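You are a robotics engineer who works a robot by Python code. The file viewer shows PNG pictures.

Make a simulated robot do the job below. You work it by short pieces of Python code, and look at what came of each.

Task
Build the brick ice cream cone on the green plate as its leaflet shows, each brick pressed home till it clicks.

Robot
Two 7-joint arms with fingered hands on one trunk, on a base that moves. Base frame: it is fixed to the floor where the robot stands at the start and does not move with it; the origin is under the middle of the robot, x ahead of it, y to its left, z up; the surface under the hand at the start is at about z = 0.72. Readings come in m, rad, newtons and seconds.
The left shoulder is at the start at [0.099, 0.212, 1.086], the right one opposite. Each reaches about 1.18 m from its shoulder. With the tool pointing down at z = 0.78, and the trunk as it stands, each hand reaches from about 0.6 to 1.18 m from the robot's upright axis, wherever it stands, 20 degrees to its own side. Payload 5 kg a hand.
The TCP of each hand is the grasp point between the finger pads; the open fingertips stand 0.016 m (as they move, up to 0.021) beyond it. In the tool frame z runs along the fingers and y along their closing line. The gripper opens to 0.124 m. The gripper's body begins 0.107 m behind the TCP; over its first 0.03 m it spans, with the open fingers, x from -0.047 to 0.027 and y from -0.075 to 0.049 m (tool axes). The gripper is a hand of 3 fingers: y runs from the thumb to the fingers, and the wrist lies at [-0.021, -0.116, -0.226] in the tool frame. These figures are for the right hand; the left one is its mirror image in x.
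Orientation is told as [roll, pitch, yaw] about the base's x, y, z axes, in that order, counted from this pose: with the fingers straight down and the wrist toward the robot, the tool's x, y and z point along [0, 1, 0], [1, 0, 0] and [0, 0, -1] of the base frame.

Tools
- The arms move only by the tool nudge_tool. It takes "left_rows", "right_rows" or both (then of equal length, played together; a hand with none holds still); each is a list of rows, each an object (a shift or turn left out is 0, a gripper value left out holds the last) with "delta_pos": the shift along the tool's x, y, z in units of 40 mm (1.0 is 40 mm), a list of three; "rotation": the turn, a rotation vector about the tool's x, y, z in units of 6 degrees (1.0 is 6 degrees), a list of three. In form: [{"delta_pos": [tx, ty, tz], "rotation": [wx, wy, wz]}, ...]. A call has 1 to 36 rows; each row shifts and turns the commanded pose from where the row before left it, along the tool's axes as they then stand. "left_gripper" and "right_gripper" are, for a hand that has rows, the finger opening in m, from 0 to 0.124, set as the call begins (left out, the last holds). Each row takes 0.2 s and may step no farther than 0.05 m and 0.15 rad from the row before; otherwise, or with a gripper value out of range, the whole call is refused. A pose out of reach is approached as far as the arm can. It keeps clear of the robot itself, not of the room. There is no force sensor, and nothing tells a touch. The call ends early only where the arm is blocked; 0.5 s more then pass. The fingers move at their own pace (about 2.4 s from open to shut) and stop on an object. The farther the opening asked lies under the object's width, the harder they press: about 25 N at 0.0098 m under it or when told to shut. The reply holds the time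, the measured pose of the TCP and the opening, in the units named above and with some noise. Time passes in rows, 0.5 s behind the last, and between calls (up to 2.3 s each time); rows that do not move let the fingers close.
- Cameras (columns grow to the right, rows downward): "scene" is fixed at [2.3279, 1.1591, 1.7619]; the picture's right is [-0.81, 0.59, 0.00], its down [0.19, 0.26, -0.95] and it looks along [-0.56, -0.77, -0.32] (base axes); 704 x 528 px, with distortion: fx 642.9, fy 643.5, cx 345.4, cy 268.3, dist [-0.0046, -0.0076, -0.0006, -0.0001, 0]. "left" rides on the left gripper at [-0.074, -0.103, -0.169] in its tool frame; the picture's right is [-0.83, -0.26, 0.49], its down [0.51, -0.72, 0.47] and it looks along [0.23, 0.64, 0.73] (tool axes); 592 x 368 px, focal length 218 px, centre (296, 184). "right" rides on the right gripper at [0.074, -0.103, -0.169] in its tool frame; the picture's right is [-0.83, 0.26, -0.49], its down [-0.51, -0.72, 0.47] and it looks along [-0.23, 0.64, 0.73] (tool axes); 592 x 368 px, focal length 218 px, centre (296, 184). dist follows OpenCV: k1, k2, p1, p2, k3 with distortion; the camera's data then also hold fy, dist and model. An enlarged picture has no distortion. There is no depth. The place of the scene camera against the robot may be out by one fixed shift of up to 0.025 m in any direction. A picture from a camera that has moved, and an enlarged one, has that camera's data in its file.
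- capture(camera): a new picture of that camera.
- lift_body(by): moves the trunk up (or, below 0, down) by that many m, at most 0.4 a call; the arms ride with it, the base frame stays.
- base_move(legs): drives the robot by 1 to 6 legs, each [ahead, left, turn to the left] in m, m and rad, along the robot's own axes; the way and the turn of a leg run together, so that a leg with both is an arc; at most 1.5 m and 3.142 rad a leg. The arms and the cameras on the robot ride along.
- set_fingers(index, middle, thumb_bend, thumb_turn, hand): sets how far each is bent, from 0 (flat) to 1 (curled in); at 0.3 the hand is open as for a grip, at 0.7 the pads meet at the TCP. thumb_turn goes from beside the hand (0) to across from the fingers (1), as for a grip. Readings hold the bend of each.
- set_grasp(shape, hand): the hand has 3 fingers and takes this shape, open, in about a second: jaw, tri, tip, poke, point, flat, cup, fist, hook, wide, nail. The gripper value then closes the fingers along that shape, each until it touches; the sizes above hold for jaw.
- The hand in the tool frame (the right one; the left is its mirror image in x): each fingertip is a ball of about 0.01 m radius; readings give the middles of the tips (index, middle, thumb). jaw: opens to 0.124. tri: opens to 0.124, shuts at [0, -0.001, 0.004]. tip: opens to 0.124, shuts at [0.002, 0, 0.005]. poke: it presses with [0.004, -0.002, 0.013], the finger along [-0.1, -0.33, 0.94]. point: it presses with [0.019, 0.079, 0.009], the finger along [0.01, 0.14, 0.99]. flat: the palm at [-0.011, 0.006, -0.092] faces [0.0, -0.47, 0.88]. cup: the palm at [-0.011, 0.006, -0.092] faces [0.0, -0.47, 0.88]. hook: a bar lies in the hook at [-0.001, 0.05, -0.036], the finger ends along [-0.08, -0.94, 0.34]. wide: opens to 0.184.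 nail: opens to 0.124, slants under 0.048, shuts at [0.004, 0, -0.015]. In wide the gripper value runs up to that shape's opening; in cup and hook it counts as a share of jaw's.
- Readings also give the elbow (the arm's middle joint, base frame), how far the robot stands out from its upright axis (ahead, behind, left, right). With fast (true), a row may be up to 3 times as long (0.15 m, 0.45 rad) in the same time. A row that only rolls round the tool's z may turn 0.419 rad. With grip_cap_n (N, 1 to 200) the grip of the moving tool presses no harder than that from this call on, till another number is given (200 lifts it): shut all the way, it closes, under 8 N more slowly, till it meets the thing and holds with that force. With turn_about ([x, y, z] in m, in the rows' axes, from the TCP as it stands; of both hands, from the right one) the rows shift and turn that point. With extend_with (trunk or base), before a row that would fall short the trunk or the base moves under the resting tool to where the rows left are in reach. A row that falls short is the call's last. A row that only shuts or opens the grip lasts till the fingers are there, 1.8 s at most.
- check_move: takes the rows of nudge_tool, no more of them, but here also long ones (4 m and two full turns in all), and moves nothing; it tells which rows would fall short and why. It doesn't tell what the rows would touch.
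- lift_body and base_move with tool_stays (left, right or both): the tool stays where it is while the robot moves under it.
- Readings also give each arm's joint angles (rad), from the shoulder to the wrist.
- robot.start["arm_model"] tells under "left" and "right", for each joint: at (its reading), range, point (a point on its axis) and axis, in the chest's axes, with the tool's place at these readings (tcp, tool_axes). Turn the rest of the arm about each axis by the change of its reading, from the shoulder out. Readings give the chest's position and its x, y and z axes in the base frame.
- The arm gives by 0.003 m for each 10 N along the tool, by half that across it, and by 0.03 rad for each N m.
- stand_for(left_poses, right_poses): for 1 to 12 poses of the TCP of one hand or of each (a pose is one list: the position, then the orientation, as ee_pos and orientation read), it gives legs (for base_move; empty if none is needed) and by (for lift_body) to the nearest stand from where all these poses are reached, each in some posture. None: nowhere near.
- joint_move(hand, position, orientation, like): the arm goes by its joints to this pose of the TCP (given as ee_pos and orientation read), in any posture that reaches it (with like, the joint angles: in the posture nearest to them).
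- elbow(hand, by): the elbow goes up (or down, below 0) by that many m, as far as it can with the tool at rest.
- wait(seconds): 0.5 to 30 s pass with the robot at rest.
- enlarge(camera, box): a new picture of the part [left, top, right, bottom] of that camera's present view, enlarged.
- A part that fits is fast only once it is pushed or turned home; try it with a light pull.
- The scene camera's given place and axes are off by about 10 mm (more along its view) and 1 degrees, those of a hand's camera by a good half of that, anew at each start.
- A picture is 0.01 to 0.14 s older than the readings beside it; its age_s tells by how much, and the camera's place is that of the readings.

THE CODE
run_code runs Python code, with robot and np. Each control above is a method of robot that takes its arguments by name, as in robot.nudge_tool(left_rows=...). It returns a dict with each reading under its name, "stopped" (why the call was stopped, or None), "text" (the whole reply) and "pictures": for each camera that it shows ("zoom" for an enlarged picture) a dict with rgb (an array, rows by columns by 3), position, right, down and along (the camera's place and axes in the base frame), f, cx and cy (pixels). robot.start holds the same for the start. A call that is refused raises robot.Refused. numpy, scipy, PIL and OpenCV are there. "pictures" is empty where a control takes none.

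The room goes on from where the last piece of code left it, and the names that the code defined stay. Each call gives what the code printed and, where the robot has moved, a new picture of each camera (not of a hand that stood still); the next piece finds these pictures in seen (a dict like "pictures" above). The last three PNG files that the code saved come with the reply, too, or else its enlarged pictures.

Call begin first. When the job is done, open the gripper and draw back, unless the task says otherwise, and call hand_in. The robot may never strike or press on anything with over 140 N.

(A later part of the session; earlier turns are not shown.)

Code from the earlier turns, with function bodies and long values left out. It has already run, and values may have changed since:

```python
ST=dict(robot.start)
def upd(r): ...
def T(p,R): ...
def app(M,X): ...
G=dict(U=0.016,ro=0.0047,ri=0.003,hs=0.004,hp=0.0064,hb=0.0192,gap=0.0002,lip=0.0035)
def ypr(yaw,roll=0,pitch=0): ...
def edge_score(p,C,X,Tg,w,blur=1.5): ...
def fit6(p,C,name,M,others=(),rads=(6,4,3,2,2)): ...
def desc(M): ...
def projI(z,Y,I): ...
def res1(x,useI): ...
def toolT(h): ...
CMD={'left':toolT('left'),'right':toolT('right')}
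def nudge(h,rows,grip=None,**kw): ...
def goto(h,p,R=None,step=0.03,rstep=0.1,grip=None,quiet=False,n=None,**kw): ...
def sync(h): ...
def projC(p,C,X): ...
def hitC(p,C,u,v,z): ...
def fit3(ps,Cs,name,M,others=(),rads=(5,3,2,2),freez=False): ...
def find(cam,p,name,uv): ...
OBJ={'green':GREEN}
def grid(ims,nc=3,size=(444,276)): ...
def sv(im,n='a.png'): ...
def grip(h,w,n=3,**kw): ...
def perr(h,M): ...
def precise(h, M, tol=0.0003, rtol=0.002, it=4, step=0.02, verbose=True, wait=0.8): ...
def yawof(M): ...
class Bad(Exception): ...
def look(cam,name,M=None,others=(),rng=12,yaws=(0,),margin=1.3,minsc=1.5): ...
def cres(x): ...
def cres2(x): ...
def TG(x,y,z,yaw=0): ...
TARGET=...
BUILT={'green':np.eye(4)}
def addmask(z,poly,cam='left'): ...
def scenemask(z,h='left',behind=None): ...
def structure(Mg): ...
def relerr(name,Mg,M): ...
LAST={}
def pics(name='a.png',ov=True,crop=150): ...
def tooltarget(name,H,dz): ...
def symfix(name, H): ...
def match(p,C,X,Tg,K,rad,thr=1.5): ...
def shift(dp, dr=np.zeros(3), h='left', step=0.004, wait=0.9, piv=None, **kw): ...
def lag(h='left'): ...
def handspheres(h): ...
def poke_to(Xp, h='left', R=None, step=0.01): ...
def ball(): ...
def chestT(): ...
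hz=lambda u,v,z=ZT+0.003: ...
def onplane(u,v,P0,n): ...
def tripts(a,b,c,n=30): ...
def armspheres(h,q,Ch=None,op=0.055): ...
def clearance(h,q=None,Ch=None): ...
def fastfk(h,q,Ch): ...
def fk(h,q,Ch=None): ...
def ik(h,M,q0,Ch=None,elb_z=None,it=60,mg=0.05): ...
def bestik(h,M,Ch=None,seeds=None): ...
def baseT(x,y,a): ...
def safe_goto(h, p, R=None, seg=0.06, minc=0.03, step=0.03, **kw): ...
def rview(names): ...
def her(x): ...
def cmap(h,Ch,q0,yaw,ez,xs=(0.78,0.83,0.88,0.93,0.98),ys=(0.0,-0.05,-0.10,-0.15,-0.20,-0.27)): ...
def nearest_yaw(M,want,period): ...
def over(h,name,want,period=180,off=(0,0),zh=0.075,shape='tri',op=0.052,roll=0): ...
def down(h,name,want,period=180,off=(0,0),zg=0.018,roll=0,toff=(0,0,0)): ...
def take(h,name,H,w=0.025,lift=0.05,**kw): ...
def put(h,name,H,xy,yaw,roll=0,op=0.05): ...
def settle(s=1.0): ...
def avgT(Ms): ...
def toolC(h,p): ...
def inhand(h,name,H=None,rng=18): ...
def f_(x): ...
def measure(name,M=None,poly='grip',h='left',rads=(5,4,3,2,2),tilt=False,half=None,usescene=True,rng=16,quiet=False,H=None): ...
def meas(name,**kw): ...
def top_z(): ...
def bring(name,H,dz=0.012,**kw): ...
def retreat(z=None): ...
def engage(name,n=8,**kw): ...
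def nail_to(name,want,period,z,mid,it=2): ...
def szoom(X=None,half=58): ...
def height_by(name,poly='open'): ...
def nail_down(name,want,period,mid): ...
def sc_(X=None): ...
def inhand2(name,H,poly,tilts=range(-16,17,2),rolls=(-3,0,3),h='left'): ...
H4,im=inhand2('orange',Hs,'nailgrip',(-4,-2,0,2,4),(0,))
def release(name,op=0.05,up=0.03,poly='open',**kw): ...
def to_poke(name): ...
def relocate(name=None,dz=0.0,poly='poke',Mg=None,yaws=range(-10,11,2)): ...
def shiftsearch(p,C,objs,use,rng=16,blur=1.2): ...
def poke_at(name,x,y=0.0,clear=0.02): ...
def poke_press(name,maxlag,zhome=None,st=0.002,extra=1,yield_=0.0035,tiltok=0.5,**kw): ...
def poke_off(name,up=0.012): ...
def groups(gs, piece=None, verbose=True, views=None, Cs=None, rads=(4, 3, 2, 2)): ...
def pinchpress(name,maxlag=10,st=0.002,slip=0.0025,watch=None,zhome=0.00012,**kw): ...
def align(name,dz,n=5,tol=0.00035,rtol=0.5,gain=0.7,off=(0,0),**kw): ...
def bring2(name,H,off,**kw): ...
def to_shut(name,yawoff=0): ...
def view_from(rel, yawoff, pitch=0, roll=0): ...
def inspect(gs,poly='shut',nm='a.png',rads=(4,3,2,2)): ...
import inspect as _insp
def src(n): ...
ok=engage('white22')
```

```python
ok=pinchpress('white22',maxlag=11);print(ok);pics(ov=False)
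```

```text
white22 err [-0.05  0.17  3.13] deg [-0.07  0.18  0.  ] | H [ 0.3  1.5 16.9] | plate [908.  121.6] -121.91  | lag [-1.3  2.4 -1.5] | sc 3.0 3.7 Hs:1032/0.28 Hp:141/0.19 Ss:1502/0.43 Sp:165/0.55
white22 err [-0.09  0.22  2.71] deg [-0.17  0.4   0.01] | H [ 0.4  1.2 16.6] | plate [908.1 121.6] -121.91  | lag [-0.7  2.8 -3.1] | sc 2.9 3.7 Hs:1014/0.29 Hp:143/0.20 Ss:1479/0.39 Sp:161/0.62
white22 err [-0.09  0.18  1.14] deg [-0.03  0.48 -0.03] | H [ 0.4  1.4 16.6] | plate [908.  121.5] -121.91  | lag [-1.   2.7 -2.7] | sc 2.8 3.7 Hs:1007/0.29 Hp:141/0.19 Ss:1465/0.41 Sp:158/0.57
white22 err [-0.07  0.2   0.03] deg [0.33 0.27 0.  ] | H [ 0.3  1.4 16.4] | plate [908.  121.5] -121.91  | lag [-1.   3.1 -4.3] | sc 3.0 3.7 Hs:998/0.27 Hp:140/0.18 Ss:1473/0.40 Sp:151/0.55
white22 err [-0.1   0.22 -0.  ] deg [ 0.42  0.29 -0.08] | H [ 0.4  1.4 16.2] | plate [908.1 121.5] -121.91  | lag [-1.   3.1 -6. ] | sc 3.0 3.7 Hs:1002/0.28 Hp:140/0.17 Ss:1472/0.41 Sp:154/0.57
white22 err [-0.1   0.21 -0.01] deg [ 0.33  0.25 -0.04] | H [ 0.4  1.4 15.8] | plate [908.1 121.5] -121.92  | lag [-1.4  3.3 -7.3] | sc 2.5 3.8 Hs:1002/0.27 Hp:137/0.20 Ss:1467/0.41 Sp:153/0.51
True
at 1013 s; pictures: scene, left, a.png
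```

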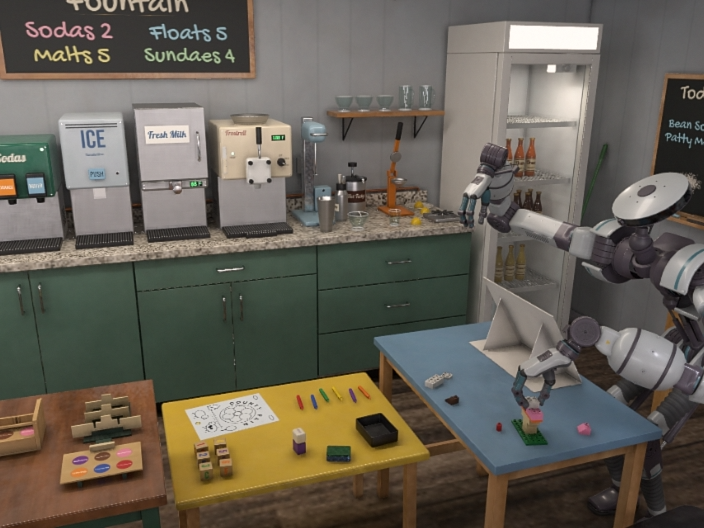

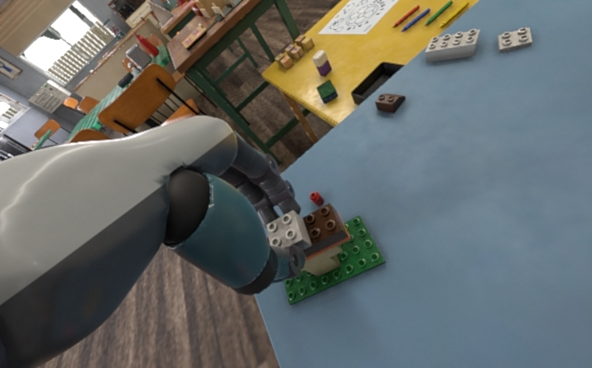

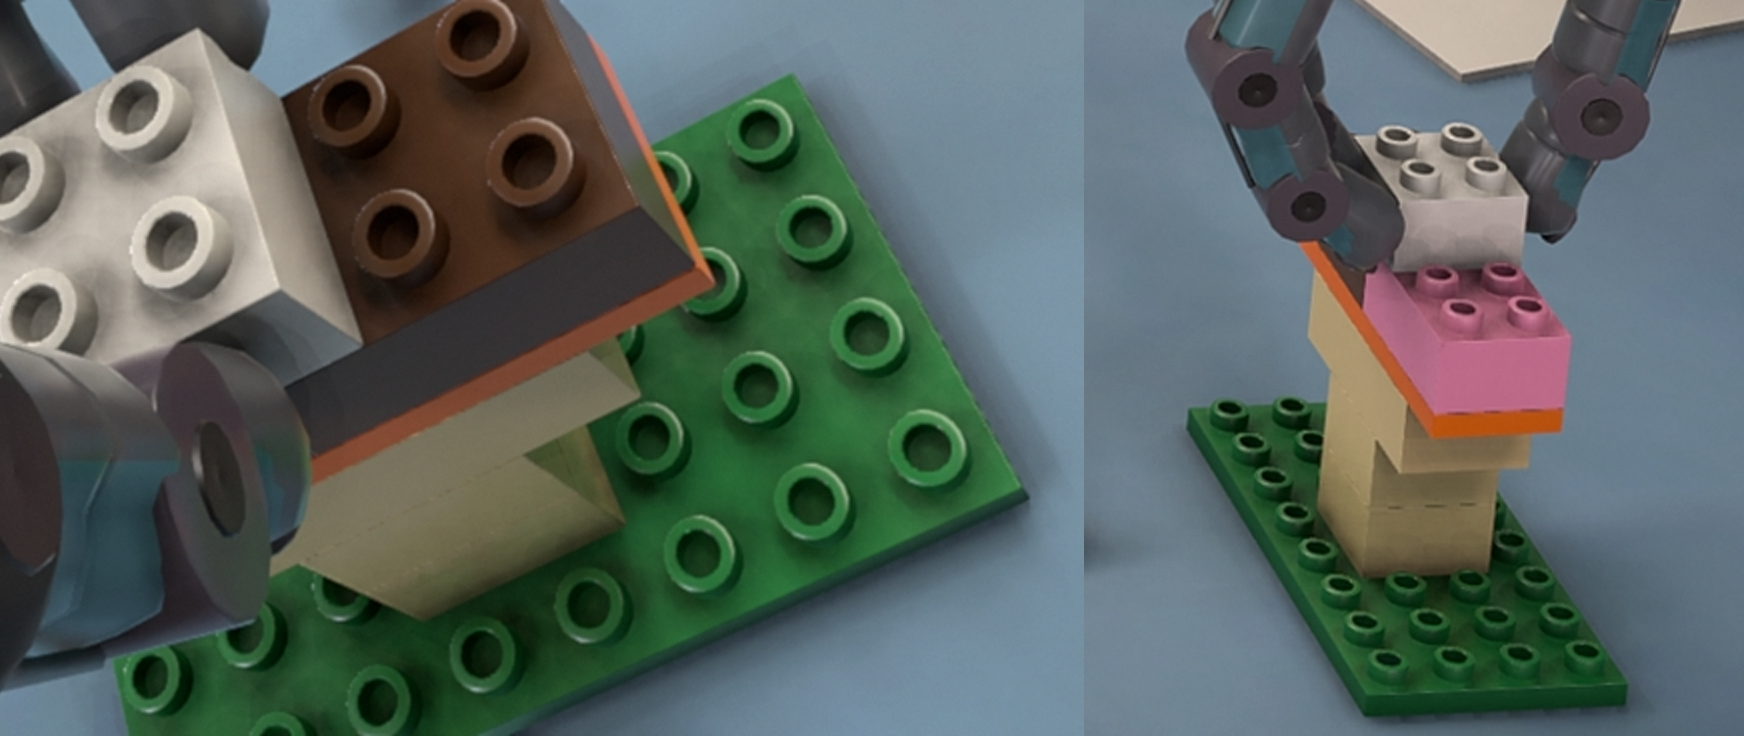

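```python
release('white22');BUILT['white22']=TARGET['white22'];retreat()
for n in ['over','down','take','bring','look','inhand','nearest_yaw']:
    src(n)
for n in ['pinkS','brownS','white24','whiteP','red']: print(n,desc(OBJ[n]))
print(TARGET['pinkS'],TARGET['brownS'],G)
```

```text
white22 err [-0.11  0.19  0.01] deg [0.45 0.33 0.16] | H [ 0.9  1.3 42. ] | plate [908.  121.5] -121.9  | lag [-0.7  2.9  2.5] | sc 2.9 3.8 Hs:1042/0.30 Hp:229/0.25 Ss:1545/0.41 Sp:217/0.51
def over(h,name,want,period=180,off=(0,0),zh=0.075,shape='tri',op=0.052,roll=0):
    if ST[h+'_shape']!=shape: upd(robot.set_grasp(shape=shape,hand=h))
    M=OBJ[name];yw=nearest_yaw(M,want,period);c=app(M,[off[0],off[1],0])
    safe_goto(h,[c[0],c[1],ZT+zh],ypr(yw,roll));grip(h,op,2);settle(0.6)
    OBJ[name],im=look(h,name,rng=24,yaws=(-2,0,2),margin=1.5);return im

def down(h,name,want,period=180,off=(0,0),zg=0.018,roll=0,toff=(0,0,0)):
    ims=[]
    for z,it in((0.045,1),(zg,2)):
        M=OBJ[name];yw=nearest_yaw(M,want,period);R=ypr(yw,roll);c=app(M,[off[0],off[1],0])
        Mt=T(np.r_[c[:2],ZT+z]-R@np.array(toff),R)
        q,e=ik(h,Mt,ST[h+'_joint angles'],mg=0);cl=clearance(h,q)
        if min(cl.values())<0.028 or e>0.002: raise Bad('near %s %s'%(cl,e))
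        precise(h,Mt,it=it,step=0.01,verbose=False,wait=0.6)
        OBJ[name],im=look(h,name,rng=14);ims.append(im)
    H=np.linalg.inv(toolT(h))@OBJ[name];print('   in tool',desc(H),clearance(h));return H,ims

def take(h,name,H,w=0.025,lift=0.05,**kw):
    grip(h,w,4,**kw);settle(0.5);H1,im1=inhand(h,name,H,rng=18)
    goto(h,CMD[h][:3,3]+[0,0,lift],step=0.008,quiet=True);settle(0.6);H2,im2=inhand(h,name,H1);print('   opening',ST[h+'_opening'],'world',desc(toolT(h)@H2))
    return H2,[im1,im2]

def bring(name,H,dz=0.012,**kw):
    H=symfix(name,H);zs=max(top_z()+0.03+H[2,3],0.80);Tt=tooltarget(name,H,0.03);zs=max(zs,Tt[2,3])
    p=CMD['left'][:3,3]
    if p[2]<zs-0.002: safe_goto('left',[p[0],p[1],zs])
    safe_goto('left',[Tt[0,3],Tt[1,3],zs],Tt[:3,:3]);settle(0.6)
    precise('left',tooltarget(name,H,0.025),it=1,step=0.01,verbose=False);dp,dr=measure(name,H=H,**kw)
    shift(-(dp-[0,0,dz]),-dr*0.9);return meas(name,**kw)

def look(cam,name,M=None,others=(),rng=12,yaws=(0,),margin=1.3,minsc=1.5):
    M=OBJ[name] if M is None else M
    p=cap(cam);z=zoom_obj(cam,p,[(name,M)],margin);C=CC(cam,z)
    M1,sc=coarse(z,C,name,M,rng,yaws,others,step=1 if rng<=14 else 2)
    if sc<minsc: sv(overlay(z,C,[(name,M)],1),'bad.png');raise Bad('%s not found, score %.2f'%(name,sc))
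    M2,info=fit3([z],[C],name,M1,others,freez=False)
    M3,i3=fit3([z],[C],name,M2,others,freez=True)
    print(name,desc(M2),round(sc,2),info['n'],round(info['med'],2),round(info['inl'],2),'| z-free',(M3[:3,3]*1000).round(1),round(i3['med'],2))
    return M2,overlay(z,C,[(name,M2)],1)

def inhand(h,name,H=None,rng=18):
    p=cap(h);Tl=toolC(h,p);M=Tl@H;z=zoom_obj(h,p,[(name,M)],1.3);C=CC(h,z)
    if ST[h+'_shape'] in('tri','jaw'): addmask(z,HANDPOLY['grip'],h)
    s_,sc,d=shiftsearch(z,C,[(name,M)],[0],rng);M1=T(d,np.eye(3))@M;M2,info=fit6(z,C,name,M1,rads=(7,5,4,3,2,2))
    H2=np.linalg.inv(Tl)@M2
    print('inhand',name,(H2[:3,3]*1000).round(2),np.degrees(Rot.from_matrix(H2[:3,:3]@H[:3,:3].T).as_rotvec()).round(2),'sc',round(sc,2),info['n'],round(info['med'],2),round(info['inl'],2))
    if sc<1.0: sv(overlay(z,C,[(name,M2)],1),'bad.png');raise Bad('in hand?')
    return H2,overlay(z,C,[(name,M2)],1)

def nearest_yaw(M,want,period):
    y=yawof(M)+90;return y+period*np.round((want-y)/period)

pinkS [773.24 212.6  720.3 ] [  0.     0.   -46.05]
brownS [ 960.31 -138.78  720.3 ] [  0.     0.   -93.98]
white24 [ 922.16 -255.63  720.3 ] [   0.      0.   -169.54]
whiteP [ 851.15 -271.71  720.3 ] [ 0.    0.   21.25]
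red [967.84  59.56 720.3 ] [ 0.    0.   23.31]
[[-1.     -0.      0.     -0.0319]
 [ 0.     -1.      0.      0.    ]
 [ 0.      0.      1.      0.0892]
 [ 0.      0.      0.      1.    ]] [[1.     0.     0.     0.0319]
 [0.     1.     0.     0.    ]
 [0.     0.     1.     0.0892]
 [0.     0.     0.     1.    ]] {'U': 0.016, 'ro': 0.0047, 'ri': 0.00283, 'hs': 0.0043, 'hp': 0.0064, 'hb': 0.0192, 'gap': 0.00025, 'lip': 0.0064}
at 1019 s; pictures: scene, left, 2156_zoom.png, 2157_zoom.png
```

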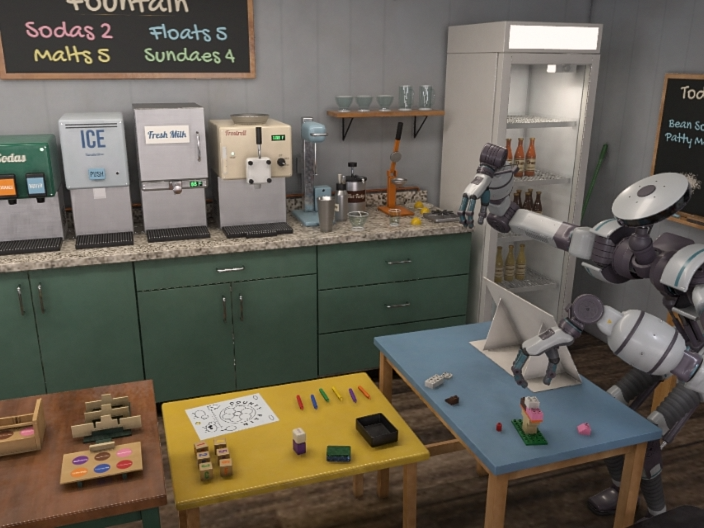

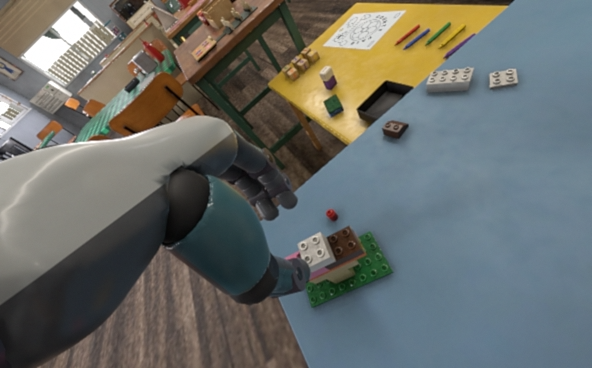

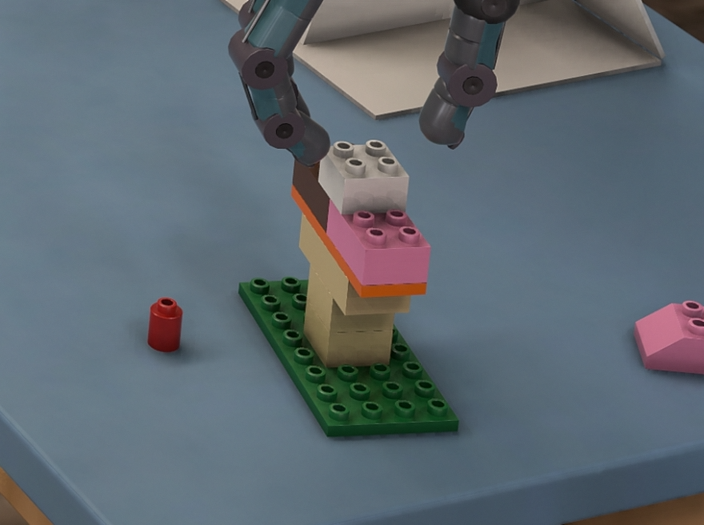

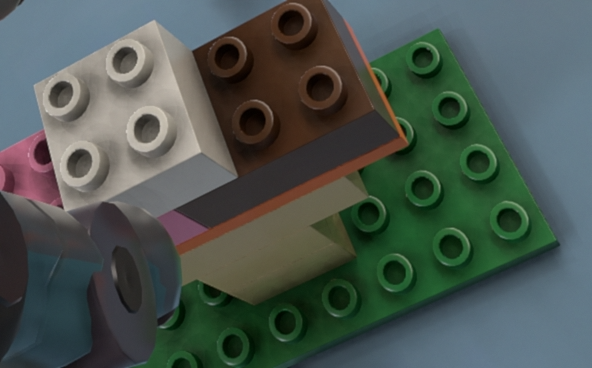

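```python
print(CMD['left'][:3,3],top_z())
q=np.array(ST['left_joint angles']);print(q.round(2))
p0=CMD['left'][:3,3].copy();y0=yawof(OBJ['green'])+90
for t in np.linspace(0,1,8)[1:]:
    M=T(p0+(np.array([0.773,0.213,0.89])-p0)*t,ypr(y0+(-136-y0)*t));q,e=ik('left',M,q,mg=0);print(round(t,2),round(e,4),q.round(2),clearance('left',q))
for z in(0.84,0.79,0.738):
    q,e=ik('left',T([0.773,0.213,z],ypr(-136)),q,mg=0);print(z,round(e,4),q.round(2),clearance('left',q))
print([j['range'] for j in robot.start['arm_model']['left']['joints']] if 'joints' in robot.start['arm_model']['left'] else robot.start['arm_model']['left'])
```

```text
[0.9094 0.1213 0.893 ] 0.8329522468681847
[ 1.61  0.97 -0.76  2.    1.05 -1.41  0.55]
0.14 0.0 [ 1.6   1.03 -0.74  1.98  1.24 -1.33  0.25] {'upper': 0.375, 'fore': 0.273, 'wrist': 0.258, 'hand': 0.233, 'palm': 0.238, 'cam': 0.183, 'fing': 0.257, 'thumb': 0.245}
0.29 0.0 [ 1.58  1.07 -0.72  1.96  1.44 -1.3  -0.06] {'upper': 0.38, 'fore': 0.297, 'wrist': 0.282, 'hand': 0.238, 'palm': 0.229, 'cam': 0.215, 'fing': 0.231, 'thumb': 0.255}
0.43 0.0 [ 1.56  1.09 -0.7   1.93  1.62 -1.33 -0.35] {'upper': 0.382, 'fore': 0.316, 'wrist': 0.301, 'hand': 0.242, 'palm': 0.212, 'cam': 0.25, 'fing': 0.208, 'thumb': 0.265}
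0.57 0.0 [ 1.56  1.09 -0.69  1.9   1.77 -1.41 -0.62] {'upper': 0.382, 'fore': 0.33, 'wrist': 0.315, 'hand': 0.245, 'palm': 0.198, 'cam': 0.284, 'fing': 0.188, 'thumb': 0.273}
0.71 0.0 [ 1.56  1.08 -0.69  1.87  1.88 -1.53 -0.86] {'upper': 0.381, 'fore': 0.337, 'wrist': 0.322, 'hand': 0.246, 'palm': 0.187, 'cam': 0.312, 'fing': 0.174, 'thumb': 0.278}
0.86 0.0 [ 1.57  1.06 -0.69  1.86  1.97 -1.66 -1.06] {'upper': 0.379, 'fore': 0.337, 'wrist': 0.322, 'hand': 0.245, 'palm': 0.182, 'cam': 0.322, 'fing': 0.169, 'thumb': 0.281}
1.0 0.0 [ 1.58  1.05 -0.7   1.86  2.02 -1.8  -1.25] {'upper': 0.378, 'fore': 0.33, 'wrist': 0.315, 'hand': 0.242, 'palm': 0.184, 'cam': 0.315, 'fing': 0.174, 'thumb': 0.28}
0.84 0.0 [ 1.51  1.05 -0.72  1.86  1.97 -1.75 -1.31] {'upper': 0.379, 'fore': 0.315, 'wrist': 0.3, 'hand': 0.24, 'palm': 0.187, 'cam': 0.306, 'fing': 0.178, 'thumb': 0.286}
0.79 0.0 [ 1.44  1.05 -0.75  1.85  1.92 -1.69 -1.37] {'upper': 0.379, 'fore': 0.308, 'wrist': 0.293, 'hand': 0.246, 'palm': 0.194, 'cam': 0.304, 'fing': 0.184, 'thumb': 0.274}
0.738 0.0 [ 1.38  1.05 -0.77  1.82  1.86 -1.64 -1.43] {'upper': 0.378, 'fore': 0.307, 'wrist': 0.292, 'hand': 0.255, 'palm': 0.203, 'cam': 0.31, 'fing': 0.185, 'thumb': 0.267}
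{'at': [1.61426, 0.67335, -0.45588, 2.13244, 0.8402, -2.0101, 0.75992], 'range': [[-1.15192, 2.96706], [-0.40143, 2.56563], [-2.56563, 2.56563], [0.03491, 2.51327], [-2.86234, 2.86234], [-2.00713, 2.00713], [-3.00197, 3.00197]], 'point': [[0.02, 0.1279, 0.0], [0.02, 0.2117, 0.0], [0.1321, 0.3012, 0.0049], [0.4021, 0.4977, 0.0489], [0.3997, 0.4219, 0.1735], [0.3345, 0.2347, 0.399], [0.3872, 0.2347, 0.3831]], 'axis': [[0.0, -1.0, 0.0], [-0.0435, 0.0, 0.9991], [-0.781, -0.6236, -0.034], [0.5785, -0.7019, -0.4155], [0.2169, 0.6235, -0.7512], [-0.1996, -0.7249, -0.6593], [-0.9571, 0.0, 0.2898]], 'slides': [False, False, False, False, False, False, False], 'tcp': [0.5611, 0.2134, 0.2853], 'tool_axes': [[0.0, 1.0, 0.0], [0.8074, 0.0, 0.59], [0.59, 0.0, -0.8074]], 'np': (array([[0.02  , 0.1279, 0.    ],
       [0.02  , 0.2117, 0.    ],
       [0.1321, 0.3012, 0.0049],
       [0.4021, 0.4977, 0.0489],
       [0.3997, 0.4219, 0.1735],
       [0.3345, 0.2347, 0.399 ],
       [0.3872, 0.2347, 0.3831]]), array([[ 0.    , -1.    ,  0.    ],
       [-0.0435,  0.    ,  0.9991],
       [-0.781 , -0.6236, -0.034 ],
       [ 0.5785, -0.7019, -0.4155],
       [ 0.2169,  0.6235, -0.7512],
       [-0.1996, -0.7249, -0.6593],
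       [-0.9571,  0.    ,  0.2898]]), array([[[ 0.    , -0.    , -1.    ],
        [ 0.    ,  0.    , -0.    ],
        [ 1.    ,  0.    ,  0.    ]],

       [[ 0.    , -0.9991,  0.    ],
        [ 0.9991,  0.    ,  0.0435],
        [-0.    , -0.0435,  0.    ]],

       [[ 0.    ,  0.034 , -0.6236],
        [-0.034 ,  0.    ,  0.781 ],
        [ 0.6236, -0.781 ,  0.    ]],

       [[ 0.    ,  0.4155, -0.7019],
        [-0.4155,  0.    , -0.5785],
        [ 0.7019,  0.5785,  0.    ]],

       [[ 0.    ,  0.7512,  0.6235],
        [-0.7512,  0.    , -0.2169],
        [-0.6235,  0.2169,  0.    ]],

       [[ 0.    ,  0.6593, -0.7249],
        [-0.6593,  0.    ,  0.1996],
        [ 0.7249, -0.1996,  0.    ]],

       [[ 0.    , -0.2898,  0.    ],
        [ 0.2898,  0.    ,  0.9571],
        [-0.    , -0.9571,  0.    ]]]), array([[[-1.    ,  0.    ,  0.    ],
        [ 0.    ,  0.    ,  0.    ],
        [ 0.    ,  0.    , -1.    ]],

       [[-0.9981,  0.    , -0.0435],
        [ 0.    , -1.    ,  0.    ],
        [-0.0435,  0.    , -0.0019]],

       [[-0.39  ,  0.487 ,  0.0266],
        [ 0.487 , -0.6111,  0.0212],
        [ 0.0266,  0.0212, -0.9988]],

       [[-0.6653, -0.4061, -0.2404],
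        [-0.4061, -0.5073,  0.2916],
        [-0.2404,  0.2916, -0.8274]],

       [[-0.953 ,  0.1352, -0.1629],
        [ 0.1352, -0.6113, -0.4683],
        [-0.1629, -0.4683, -0.4358]],

       [[-0.9602,  0.1447,  0.1316],
        [ 0.1447, -0.4745,  0.4779],
        [ 0.1316,  0.4779, -0.5653]],

       [[-0.084 ,  0.    , -0.2774],
        [ 0.    , -1.    ,  0.    ],
        [-0.2774,  0.    , -0.916 ]]]), array([ 1.6143,  0.6734, -0.4559,  2.1324,  0.8402, -2.0101,  0.7599]), array([[ 0.    ,  0.8074,  0.59  ,  0.5611],
       [ 1.    ,  0.    ,  0.    ,  0.2134],
       [ 0.    ,  0.59  , -0.8074,  0.2853],
       [ 0.    ,  0.    ,  0.    ,  1.    ]]))}
at 1019 s; pictures: none, as the robot has not moved
```

```python
safe_goto('left',[0.773,0.213,0.89],ypr(-136))
upd(robot.set_grasp(shape='tip',hand='left'))
safe_goto('left',[0.773,0.213,0.81],ypr(-136));grip('left',0.052,4);settle(0.6)
OBJ['pinkS'],im=look('left','pinkS',rng=60,yaws=(-8,-4,0,4,8),margin=2.2)
sv(im,'a.png');print(ST['left_fingertips'])
```

```text
left at [0.7702 0.2136 0.8859] min clearance 0.174 elbow [0.5898, 0.5903, 0.9524] q [ 1.56  1.05 -0.68  1.87  2.02 -1.8  -1.25]
left at [0.77   0.2136 0.8064] min clearance 0.181 elbow [0.5729, 0.5958, 0.9271] q [ 1.44  1.05 -0.7   1.86  1.93 -1.72 -1.34]
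Traceback (most recent call last):
  File "code96", line 4, in <module>
    OBJ['pinkS'],im=look('left','pinkS',rng=60,yaws=(-8,-4,0,4,8),margin=2.2)
                    ~~~~^^^^^^^^^^^^^^^^^^^^^^^^^^^^^^^^^^^^^^^^^^^^^^^^^^^^^
  File "code24", line 7, in look
    if sc<minsc: sv(overlay(z,C,[(name,M)],1),'bad.png');raise Bad('%s not found, score %.2f'%(name,sc))
                                                         ^^^^^^^^^^^^^^^^^^^^^^^^^^^^^^^^^^^^^^^^^^^^^^^
Bad: pinkS not found, score 0.22
at 1029 s; pictures: scene, left, bad.png
```

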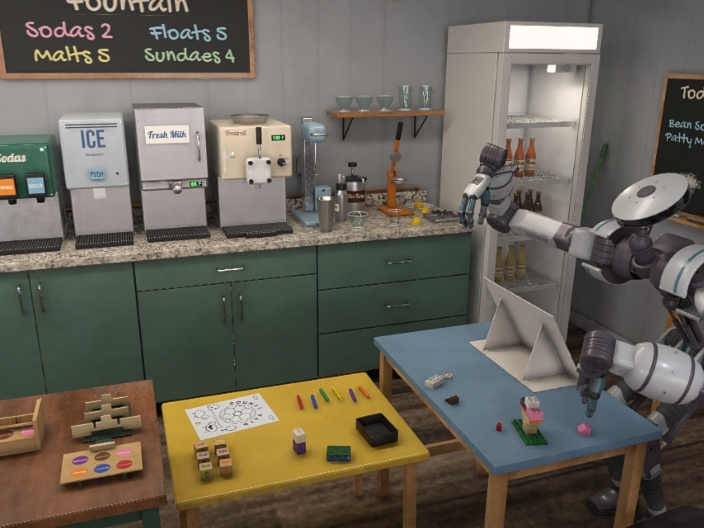

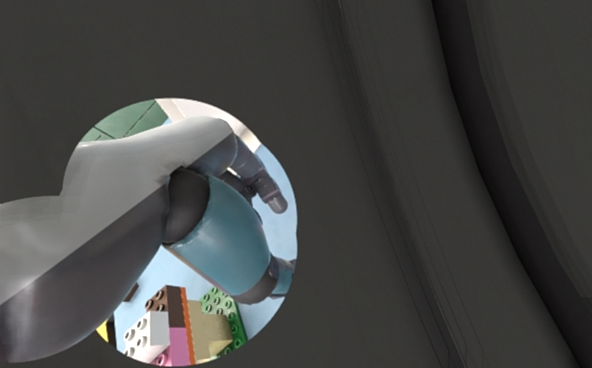

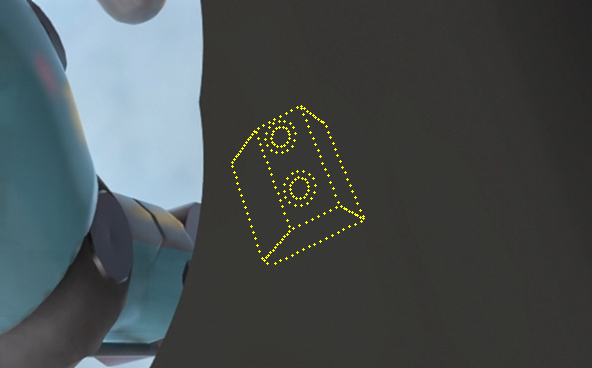

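```python
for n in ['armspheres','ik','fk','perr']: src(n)
print(perr('left') if 'perr' in globals() else '', ST['left_orientation'], ST['left_elbow'], ST['left_joint angles'])
```

```text
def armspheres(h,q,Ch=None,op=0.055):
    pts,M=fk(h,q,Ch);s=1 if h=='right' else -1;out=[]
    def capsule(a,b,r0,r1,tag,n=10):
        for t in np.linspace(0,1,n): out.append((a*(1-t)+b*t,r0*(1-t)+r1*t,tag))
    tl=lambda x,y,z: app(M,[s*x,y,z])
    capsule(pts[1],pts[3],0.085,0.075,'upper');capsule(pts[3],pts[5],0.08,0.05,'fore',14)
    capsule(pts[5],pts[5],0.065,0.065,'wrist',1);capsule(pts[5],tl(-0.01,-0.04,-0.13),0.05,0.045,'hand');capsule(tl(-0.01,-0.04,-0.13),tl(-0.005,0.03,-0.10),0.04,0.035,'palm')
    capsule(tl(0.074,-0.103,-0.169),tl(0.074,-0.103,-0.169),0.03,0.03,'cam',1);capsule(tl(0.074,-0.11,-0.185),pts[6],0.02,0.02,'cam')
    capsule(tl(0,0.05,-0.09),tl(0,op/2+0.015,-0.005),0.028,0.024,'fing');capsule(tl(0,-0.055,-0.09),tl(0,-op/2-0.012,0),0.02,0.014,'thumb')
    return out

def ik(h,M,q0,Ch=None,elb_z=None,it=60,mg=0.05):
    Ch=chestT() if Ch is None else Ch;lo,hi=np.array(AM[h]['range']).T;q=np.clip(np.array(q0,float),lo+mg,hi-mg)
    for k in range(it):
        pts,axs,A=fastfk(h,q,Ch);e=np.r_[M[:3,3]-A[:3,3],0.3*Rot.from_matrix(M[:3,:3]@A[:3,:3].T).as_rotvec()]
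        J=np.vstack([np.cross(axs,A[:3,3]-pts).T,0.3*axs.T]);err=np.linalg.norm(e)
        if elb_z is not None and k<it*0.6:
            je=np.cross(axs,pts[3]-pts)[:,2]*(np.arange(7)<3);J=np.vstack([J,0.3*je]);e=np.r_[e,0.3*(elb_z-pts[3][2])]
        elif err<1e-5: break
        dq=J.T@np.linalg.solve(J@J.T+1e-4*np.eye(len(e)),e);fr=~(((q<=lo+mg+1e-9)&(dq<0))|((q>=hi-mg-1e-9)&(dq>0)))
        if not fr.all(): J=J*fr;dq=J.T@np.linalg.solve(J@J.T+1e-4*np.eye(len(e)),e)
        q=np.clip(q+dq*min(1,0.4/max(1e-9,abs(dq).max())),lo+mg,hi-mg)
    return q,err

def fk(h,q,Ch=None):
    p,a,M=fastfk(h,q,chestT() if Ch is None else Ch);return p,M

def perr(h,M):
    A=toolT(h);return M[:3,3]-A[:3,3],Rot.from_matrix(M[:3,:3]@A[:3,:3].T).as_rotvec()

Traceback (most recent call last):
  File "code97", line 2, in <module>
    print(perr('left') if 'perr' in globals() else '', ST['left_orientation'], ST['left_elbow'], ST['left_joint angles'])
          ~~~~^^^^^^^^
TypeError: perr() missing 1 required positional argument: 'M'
at 1029 s; pictures: none, as the robot has not moved
```

```python
print(perr('left',CMD['left']), ST['left_elbow'], ST['left_joint angles'])
def camgap(q):
    pts,M=fk('left',q);c=app(M,[-0.074,-0.103,-0.169]);a,b=pts[3],pts[5];t=np.clip((c-a)@(b-a)/((b-a)@(b-a)),0,1);return round(np.linalg.norm(c-(a+t*(b-a))),3),round((1-t)*np.linalg.norm(b-a),3)
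q0=np.array(ST['left_joint angles']);print('now',camgap(q0))
for yw in(-136,-120,-105,-90,-60):
  for z in (0.81,0.738):
    for ez in(0.93,1.05,1.15,1.25):
        q,e=ik('left',T([0.773,0.213,z],ypr(yw)),q0,elb_z=ez,mg=0.02);print(yw,z,ez,round(e,4),q.round(2),fk('left',q)[0][3].round(2),camgap(q))
```

```text
(array([0.0022, 0.    , 0.0026]), array([ 0.0043,  0.0013, -0.0037])) [0.5754, 0.5946, 0.9245] [1.44, 1.051, -0.698, 1.864, 1.927, -1.719, -1.339]
now (np.float64(0.036), np.float64(0.106))
-136 0.81 0.93 0.0 [ 1.46  1.05 -0.71  1.86  1.93 -1.73 -1.34] [0.58 0.59 0.93] (np.float64(0.035), np.float64(0.106))
-136 0.81 1.05 0.0 [ 2.01  1.18 -1.44  1.86  2.13 -1.46 -1.47] [0.59 0.62 1.05] (np.float64(0.063), np.float64(0.092))
-136 0.81 1.15 0.0 [ 2.57  1.13 -2.14  1.86  2.33 -1.27 -1.62] [0.59 0.6  1.15] (np.float64(0.081), np.float64(0.076))
-136 0.81 1.25 0.0 [ 2.85  1.   -2.55  1.86  2.52 -1.13 -1.79] [0.6  0.57 1.23] (np.float64(0.093), np.float64(0.061))
-136 0.738 0.93 0.0 [ 1.44  1.08 -0.85  1.83  1.89 -1.6  -1.44] [0.57 0.6  0.93] (np.float64(0.051), np.float64(0.099))
-136 0.738 1.05 0.0 [ 2.05  1.17 -1.64  1.83  2.12 -1.33 -1.57] [0.59 0.61 1.05] (np.float64(0.076), np.float64(0.081))
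-136 0.738 1.15 0.0 [ 2.55  1.07 -2.3   1.83  2.35 -1.13 -1.73] [0.61 0.59 1.15] (np.float64(0.093), np.float64(0.062))
-136 0.738 1.25 0.0 [ 2.71  0.98 -2.55  1.83  2.5  -1.04 -1.85] [0.62 0.56 1.2 ] (np.float64(0.1), np.float64(0.05))
-120 0.81 0.93 0.0 [ 1.36  1.1  -0.62  1.91  1.89 -1.57 -1.13] [0.55 0.61 0.93] (np.float64(0.052), np.float64(0.099))
-120 0.81 1.05 0.0 [ 1.97  1.25 -1.41  1.91  2.09 -1.3  -1.25] [0.56 0.64 1.05] (np.float64(0.073), np.float64(0.084))
-120 0.81 1.15 0.0 [ 2.63  1.2  -2.2   1.91  2.3  -1.11 -1.4 ] [0.57 0.63 1.15] (np.float64(0.088), np.float64(0.068))
-120 0.81 1.25 0.0 [ 2.86  1.1  -2.52  1.91  2.45 -1.01 -1.52] [0.58 0.61 1.21] (np.float64(0.095), np.float64(0.058))
-120 0.738 0.93 0.0 [ 1.34  1.13 -0.76  1.88  1.86 -1.44 -1.22] [0.54 0.62 0.93] (np.float64(0.063), np.float64(0.092))
-120 0.738 1.05 0.0 [ 2.02  1.24 -1.62  1.88  2.08 -1.17 -1.34] [0.57 0.63 1.05] (np.float64(0.084), np.float64(0.073))
-120 0.738 1.15 0.0 [ 2.6   1.14 -2.35  1.88  2.33 -0.97 -1.51] [0.59 0.61 1.15] (np.float64(0.098), np.float64(0.054))
-120 0.738 1.25 0.0 [ 2.74  1.06 -2.55  1.89  2.46 -0.9  -1.61] [0.6  0.59 1.19] (np.float64(0.102), np.float64(0.046))
-105 0.81 0.93 0.0 [ 1.26  1.14 -0.52  1.98  1.82 -1.44 -0.91] [0.53 0.63 0.93] (np.float64(0.071), np.float64(0.086))
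-105 0.81 1.05 0.0 [ 1.92  1.31 -1.36  1.98  2.02 -1.16 -1.01] [0.54 0.66 1.05] (np.float64(0.087), np.float64(0.069))
-105 0.81 1.15 0.0 [ 2.71  1.25 -2.28  1.98  2.23 -0.95 -1.15] [0.55 0.64 1.15] (np.float64(0.097), np.float64(0.054))
-105 0.81 1.25 0.0 [ 2.9   1.18 -2.53  1.98  2.35 -0.87 -1.24] [0.55 0.63 1.19] (np.float64(0.101), np.float64(0.047))
-105 0.738 0.93 0.0 [ 1.22  1.17 -0.66  1.95  1.79 -1.3  -1.  ] [0.52 0.64 0.93] (np.float64(0.079), np.float64(0.079))
-105 0.738 1.05 0.0 [ 1.98  1.3  -1.59  1.95  2.01 -1.02 -1.1 ] [0.54 0.65 1.05] (np.float64(0.095), np.float64(0.059))
-105 0.738 1.15 0.0 [ 2.66  1.19 -2.41  1.95  2.26 -0.81 -1.27] [0.57 0.63 1.15] (np.float64(0.104), np.float64(0.04))
-105 0.738 1.25 0.0 [ 2.76  1.15 -2.55  1.95  2.35 -0.76 -1.33] [0.57 0.62 1.17] (np.float64(0.106), np.float64(0.035))
-90 0.81 0.93 0.0 [ 1.14  1.18 -0.42  2.06  1.71 -1.31 -0.66] [0.5  0.65 0.93] (np.float64(0.089), np.float64(0.067))
-90 0.81 1.05 0.0 [ 1.85  1.37 -1.29  2.06  1.89 -1.03 -0.73] [0.51 0.67 1.05] (np.float64(0.1), np.float64(0.049))
-90 0.81 1.15 0.0 [ 2.8   1.3  -2.38  2.06  2.09 -0.81 -0.85] [0.52 0.66 1.15] (np.float64(0.106), np.float64(0.034))
-90 0.81 1.25 0.0 [ 2.94  1.25 -2.55  2.06  2.16 -0.76 -0.9 ] [0.53 0.65 1.18] (np.float64(0.107), np.float64(0.03))
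-90 0.738 0.93 0.0 [ 1.1   1.2  -0.54  2.03  1.67 -1.17 -0.74] [0.49 0.65 0.93] (np.float64(0.094), np.float64(0.059))
-90 0.738 1.05 0.0 [ 1.93  1.35 -1.54  2.03  1.87 -0.88 -0.8 ] [0.52 0.67 1.05] (np.float64(0.105), np.float64(0.038))
-90 0.738 1.15 0.0 [ 2.73  1.24 -2.48  2.03  2.11 -0.65 -0.95] [0.55 0.64 1.15] (np.float64(0.11), np.float64(0.02))
-90 0.738 1.25 0.0 [ 2.78  1.22 -2.55  2.03  2.15 -0.63 -0.97] [0.55 0.64 1.16] (np.float64(0.11), np.float64(0.019))
-60 0.81 0.93 0.0 [ 0.95  1.21 -0.26  2.21  1.37 -1.19 -0.05] [0.47 0.67 0.93] (np.float64(0.111), np.float64(0.013))
-60 0.81 1.05 0.0 [ 1.66  1.44 -1.12  2.21  1.47 -0.9  -0.  ] [0.48 0.69 1.05] (np.float64(0.112), np.float64(0.0))
-60 0.81 1.15 0.0 [ 2.95  1.37 -2.51  2.21  1.54 -0.68  0.02] [0.49 0.68 1.14] (np.float64(0.112), np.float64(0.0))
-60 0.81 1.25 0.0 [ 2.95  1.37 -2.51  2.21  1.54 -0.68  0.02] [0.49 0.68 1.14] (np.float64(0.112), np.float64(0.0))
-60 0.738 0.93 0.0 [ 0.89  1.24 -0.37  2.18  1.29 -1.03 -0.08] [0.46 0.67 0.93] (np.float64(0.111), np.float64(0.005))
-60 0.738 1.05 0.0 [ 1.82  1.42 -1.45  2.18  1.36 -0.74  0.01] [0.49 0.68 1.05] (np.float64(0.112), np.float64(0.0))
-60 0.738 1.15 0.0 [ 2.8   1.33 -2.55  2.18  1.41 -0.53  0.08] [0.51 0.67 1.14] (np.float64(0.112), np.float64(0.0))
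-60 0.738 1.25 0.0 [ 2.8   1.33 -2.55  2.18  1.41 -0.53  0.08] [0.51 0.67 1.14] (np.float64(0.112), np.float64(0.0))
at 1029 s; pictures: none, as the robot has not moved
```

```python
r=upd(robot.elbow(hand='left',by=0.19));print(r['stopped'],ST['left_elbow'],ST['left_joint angles'],camgap(np.array(ST['left_joint angles'])),perr('left',CMD['left']))
settle(0.6)
OBJ['pinkS'],im=look('left','pinkS',rng=60,yaws=(-8,-4,0,4,8),margin=2.2)
sv(im,'a.png');print(ST['left_fingertips'])
```

```text
None [0.5891, 0.6127, 1.1218] [2.407, 1.166, -1.951, 1.861, 2.258, -1.309, -1.574] (np.float64(0.077), np.float64(0.08)) (array([0.0022, 0.0003, 0.0027]), array([ 0.0043,  0.0013, -0.0037]))
pinkS [773.21 214.05 720.3 ] [  0.     0.   -46.05] 3.38 199 0.21 0.83 | z-free [773.3 214.5 721.3] 0.3
[[0.0001, 0.035, 0.0049], [0.013, -0.0047, -0.0581], [-0.0005, -0.0369, 0.0037]]
at 1032 s; pictures: scene, a.png
```

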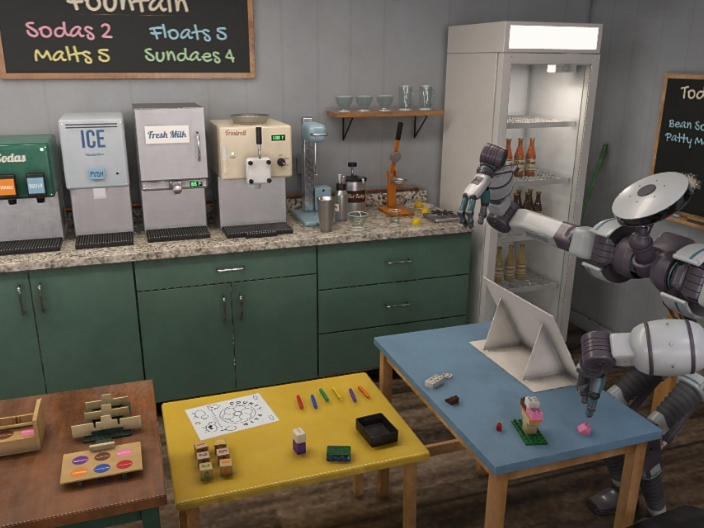

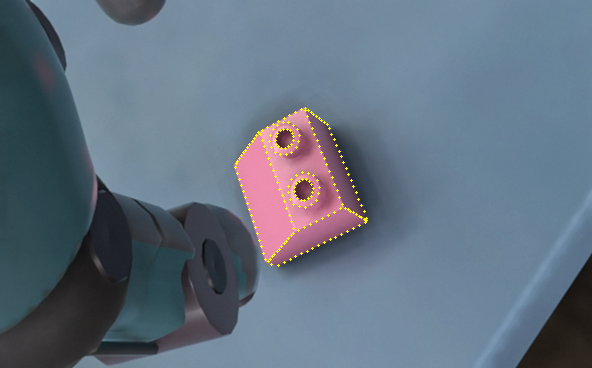

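```python
H,ims=down('left','pinkS',-136,180,off=(-0.003,0),zg=0.0175,toff=(0,0,0))
H,ims2=take('left','pinkS',H,w=0.025,lift=0.05)
print(ST['left_fingertips'],ST['left_elbow'],camgap(np.array(ST['left_joint angles'])))
sv(grid(ims+ims2,2),'a.png')
```

```text
pinkS [772.13 213.75 720.3 ] [  0.     0.   -45.95] 2.86 185 0.51 0.67 | z-free [772.1 213.7 720.2] 0.49
pinkS [772.7  213.25 720.3 ] [  0.     0.   -46.36] 2.85 169 0.53 0.64 | z-free [772.9 214.  721.5] 0.55
   in tool [ 4.66 -0.54 17.29] [179.94   0.11   0.22] {'upper': 0.385, 'fore': 0.306, 'wrist': 0.291, 'hand': 0.254, 'palm': 0.203, 'cam': 0.309, 'fing': 0.186, 'thumb': 0.268}
inhand pinkS [ 3.35  0.72 16.86] [-0.25  0.37 -0.03] sc 2.61 169 0.58 0.66
inhand pinkS [ 3.7   1.01 17.13] [0.39 0.29 0.45] sc 2.55 165 0.44 0.75
   opening 0.028 world [770.73 213.07 770.96] [  0.14  -0.66 -46.78]
[[-0.002, 0.0221, 0.005], [0.0129, -0.0029, -0.0709], [-0.0001, -0.025, 0.0025]] [0.5906, 0.6118, 1.1172] (np.float64(0.079), np.float64(0.079))
at 1042 s; pictures: scene, left, a.png
```

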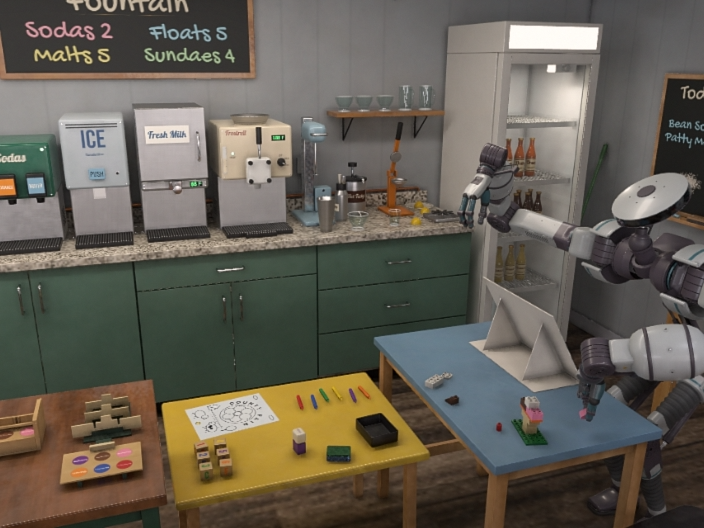

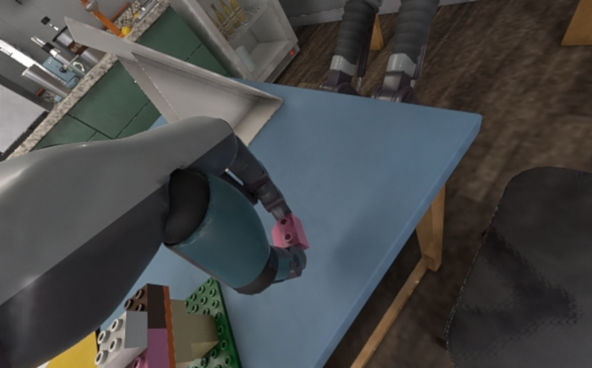

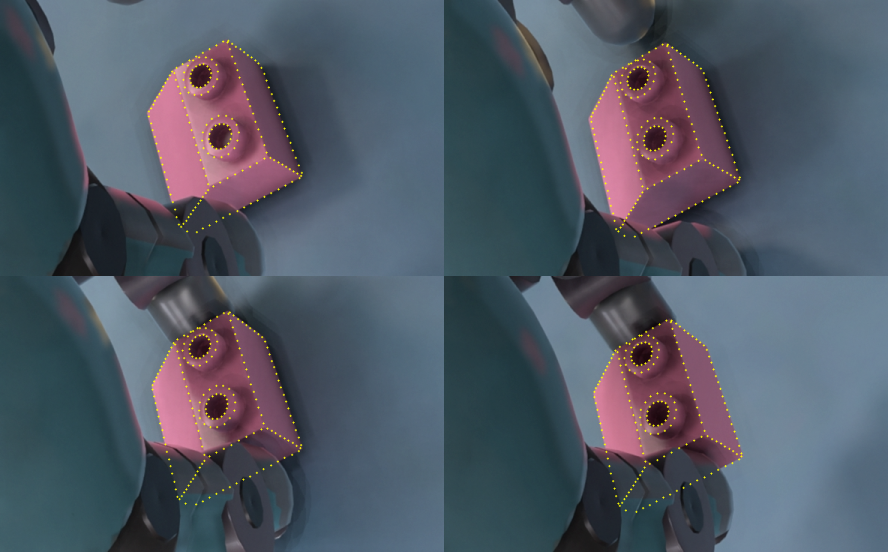

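```python
safe_goto('left',[0.773,0.213,0.89])
safe_goto('left',[0.85,0.19,0.89],ypr(yawof(OBJ['green'])+90))
print(ST['left_elbow'])
r=upd(robot.elbow(hand='left',by=-0.12));print(r['stopped'],ST['left_elbow'],ST['left_joint angles'])
H,im=inhand('left','pinkS',H)
ok=bring2('pinkS',H,(-0.002,0));print(ok);pics()
```

```text
left at [0.7688 0.2129 0.8863] min clearance 0.172 elbow [0.5824, 0.6132, 1.1431] q [ 2.5   1.18 -1.9   1.87  2.31 -1.42 -1.49]
left at [0.8458 0.191  0.888 ] min clearance 0.182 elbow [0.537, 0.6531, 1.1396] q [ 2.58  1.29 -1.95  2.16  1.24 -0.98  0.72]
[0.537, 0.6531, 1.1396]
None [0.5435, 0.6473, 1.0213] [1.653, 1.251, -0.902, 2.164, 1.157, -1.239, 0.6]
inhand pinkS [ 3.61  1.22 17.47] [ 0.16 -0.15  0.21] sc 3.12 177 0.32 0.81
left at [0.9197 0.15   0.8725] min clearance 0.178 elbow [0.6003, 0.5885, 0.9839] q [ 1.69  1.07 -0.92  1.97  1.11 -1.27  0.54]
pinkS err [-2.1   1.01 33.96] deg [ 1.54 -0.12 -0.88] | H [ 3.9  1.4 17.6] | plate [908.2 121.6] -121.95  | lag [-0.1  2.8  3.1] | sc 2.7 3.6 Hs:1540/0.26 Hp:134/0.31 Ss:1635/0.45 Sp:139/0.69
pinkS err [-1.78  0.17 23.96] deg [-0.18 -0.18 -0.11] | H [ 3.6  1.3 17.7] | plate [908.  121.5] -121.96  | lag [-1.   3.1  2.8] | sc 2.6 3.6 Hs:1502/0.25 Hp:136/0.29 Ss:1577/0.43 Sp:146/0.59
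True
at 1056 s; pictures: scene, left, a.png
```

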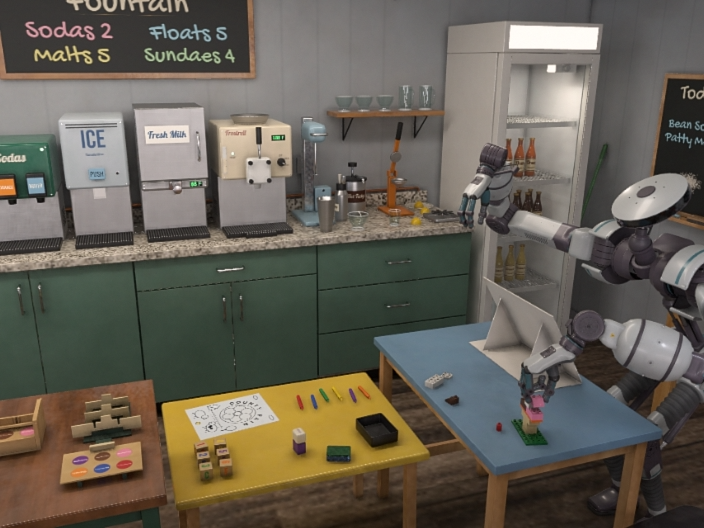

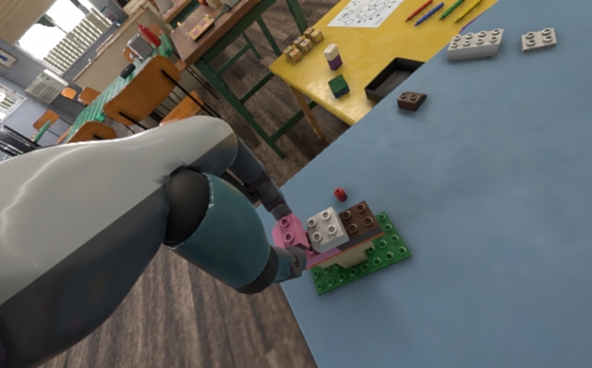

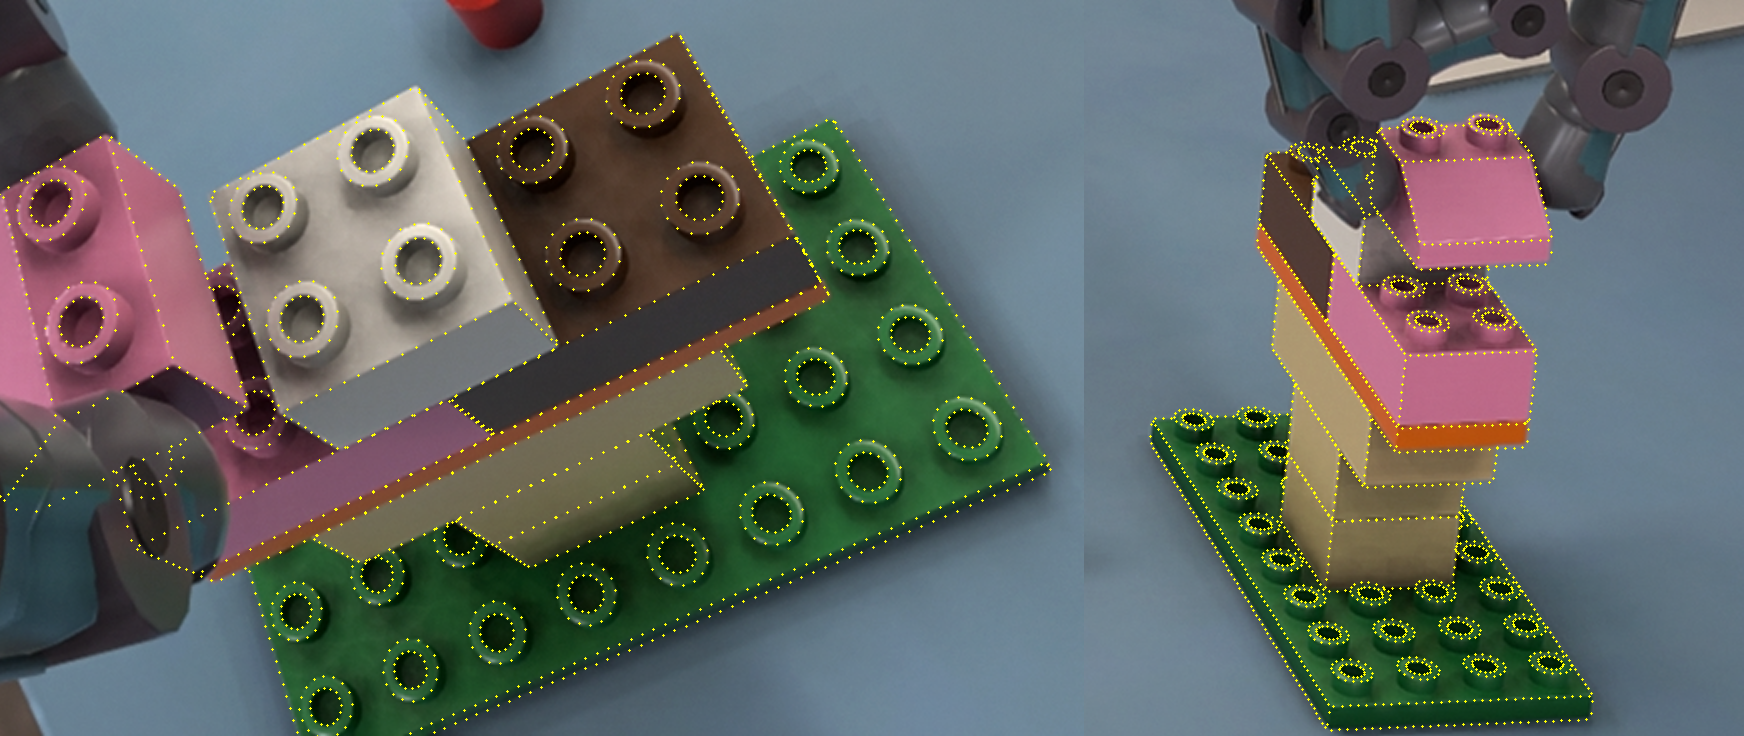

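```python
print(align('pinkS',0.015,n=2,tol=0.0007,off=(-0.0015,0)))
print(align('pinkS',0.0068,n=2,tol=0.0006,off=(-0.001,0)))
print(align('pinkS',0.0065,n=3,tol=0.00035,off=(-0.0002,0)))
LAST['lag0']=lag()[2]
print(engage('pinkS'));pics(ov=False)
```

```text
pinkS err [-1.75  0.09 15.36] deg [-0.23 -0.1  -0.18] | H [ 3.6  1.2 17.6] | plate [908.  121.5] -121.95  | lag [-0.4  2.   3. ] | sc 2.9 3.5 Hs:1443/0.26 Hp:135/0.32 Ss:1522/0.41 Sp:147/0.62
True
pinkS err [-0.5   0.13  7.19] deg [-0.37  0.08 -0.15] | H [ 3.6  1.1 17.6] | plate [908.  121.6] -121.93  | lag [-0.4  2.6  0.8] | sc 2.6 3.8 Hs:1421/0.26 Hp:117/0.27 Ss:1463/0.41 Sp:148/0.56
True
True
pinkS err [-0.52 -0.79  5.05] deg [-0.27  0.55  1.48] | H [ 3.2  1.  17.5] | plate [907.9 121.4] -121.88  | lag [-1.3  3.2  2.2] | sc 2.9 3.4 Hs:1416/0.27 Hp:118/0.29 Ss:1425/0.42 Sp:143/0.58
pinkS err [-0.29 -0.12  5.05] deg [-0.52  0.26 -0.61] | H [ 3.8  0.7 17.5] | plate [907.8 121.1] -121.83  | lag [-2.3  4.1  1.6] | sc 2.9 3.7 Hs:1398/0.27 Hp:117/0.31 Ss:1436/0.42 Sp:144/0.61
pinkS err [-0.41  0.2   3.66] deg [ 0.15  1.44 -0.2 ] | H [ 3.9  0.7 17.1] | plate [907.4 121.1] -121.71  | lag [-1.8  2.9  4. ] | sc 2.8 3.7 Hs:1398/0.27 Hp:116/0.26 Ss:1408/0.41 Sp:142/0.55
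True
at 1065 s; pictures: scene, left, a.png
```

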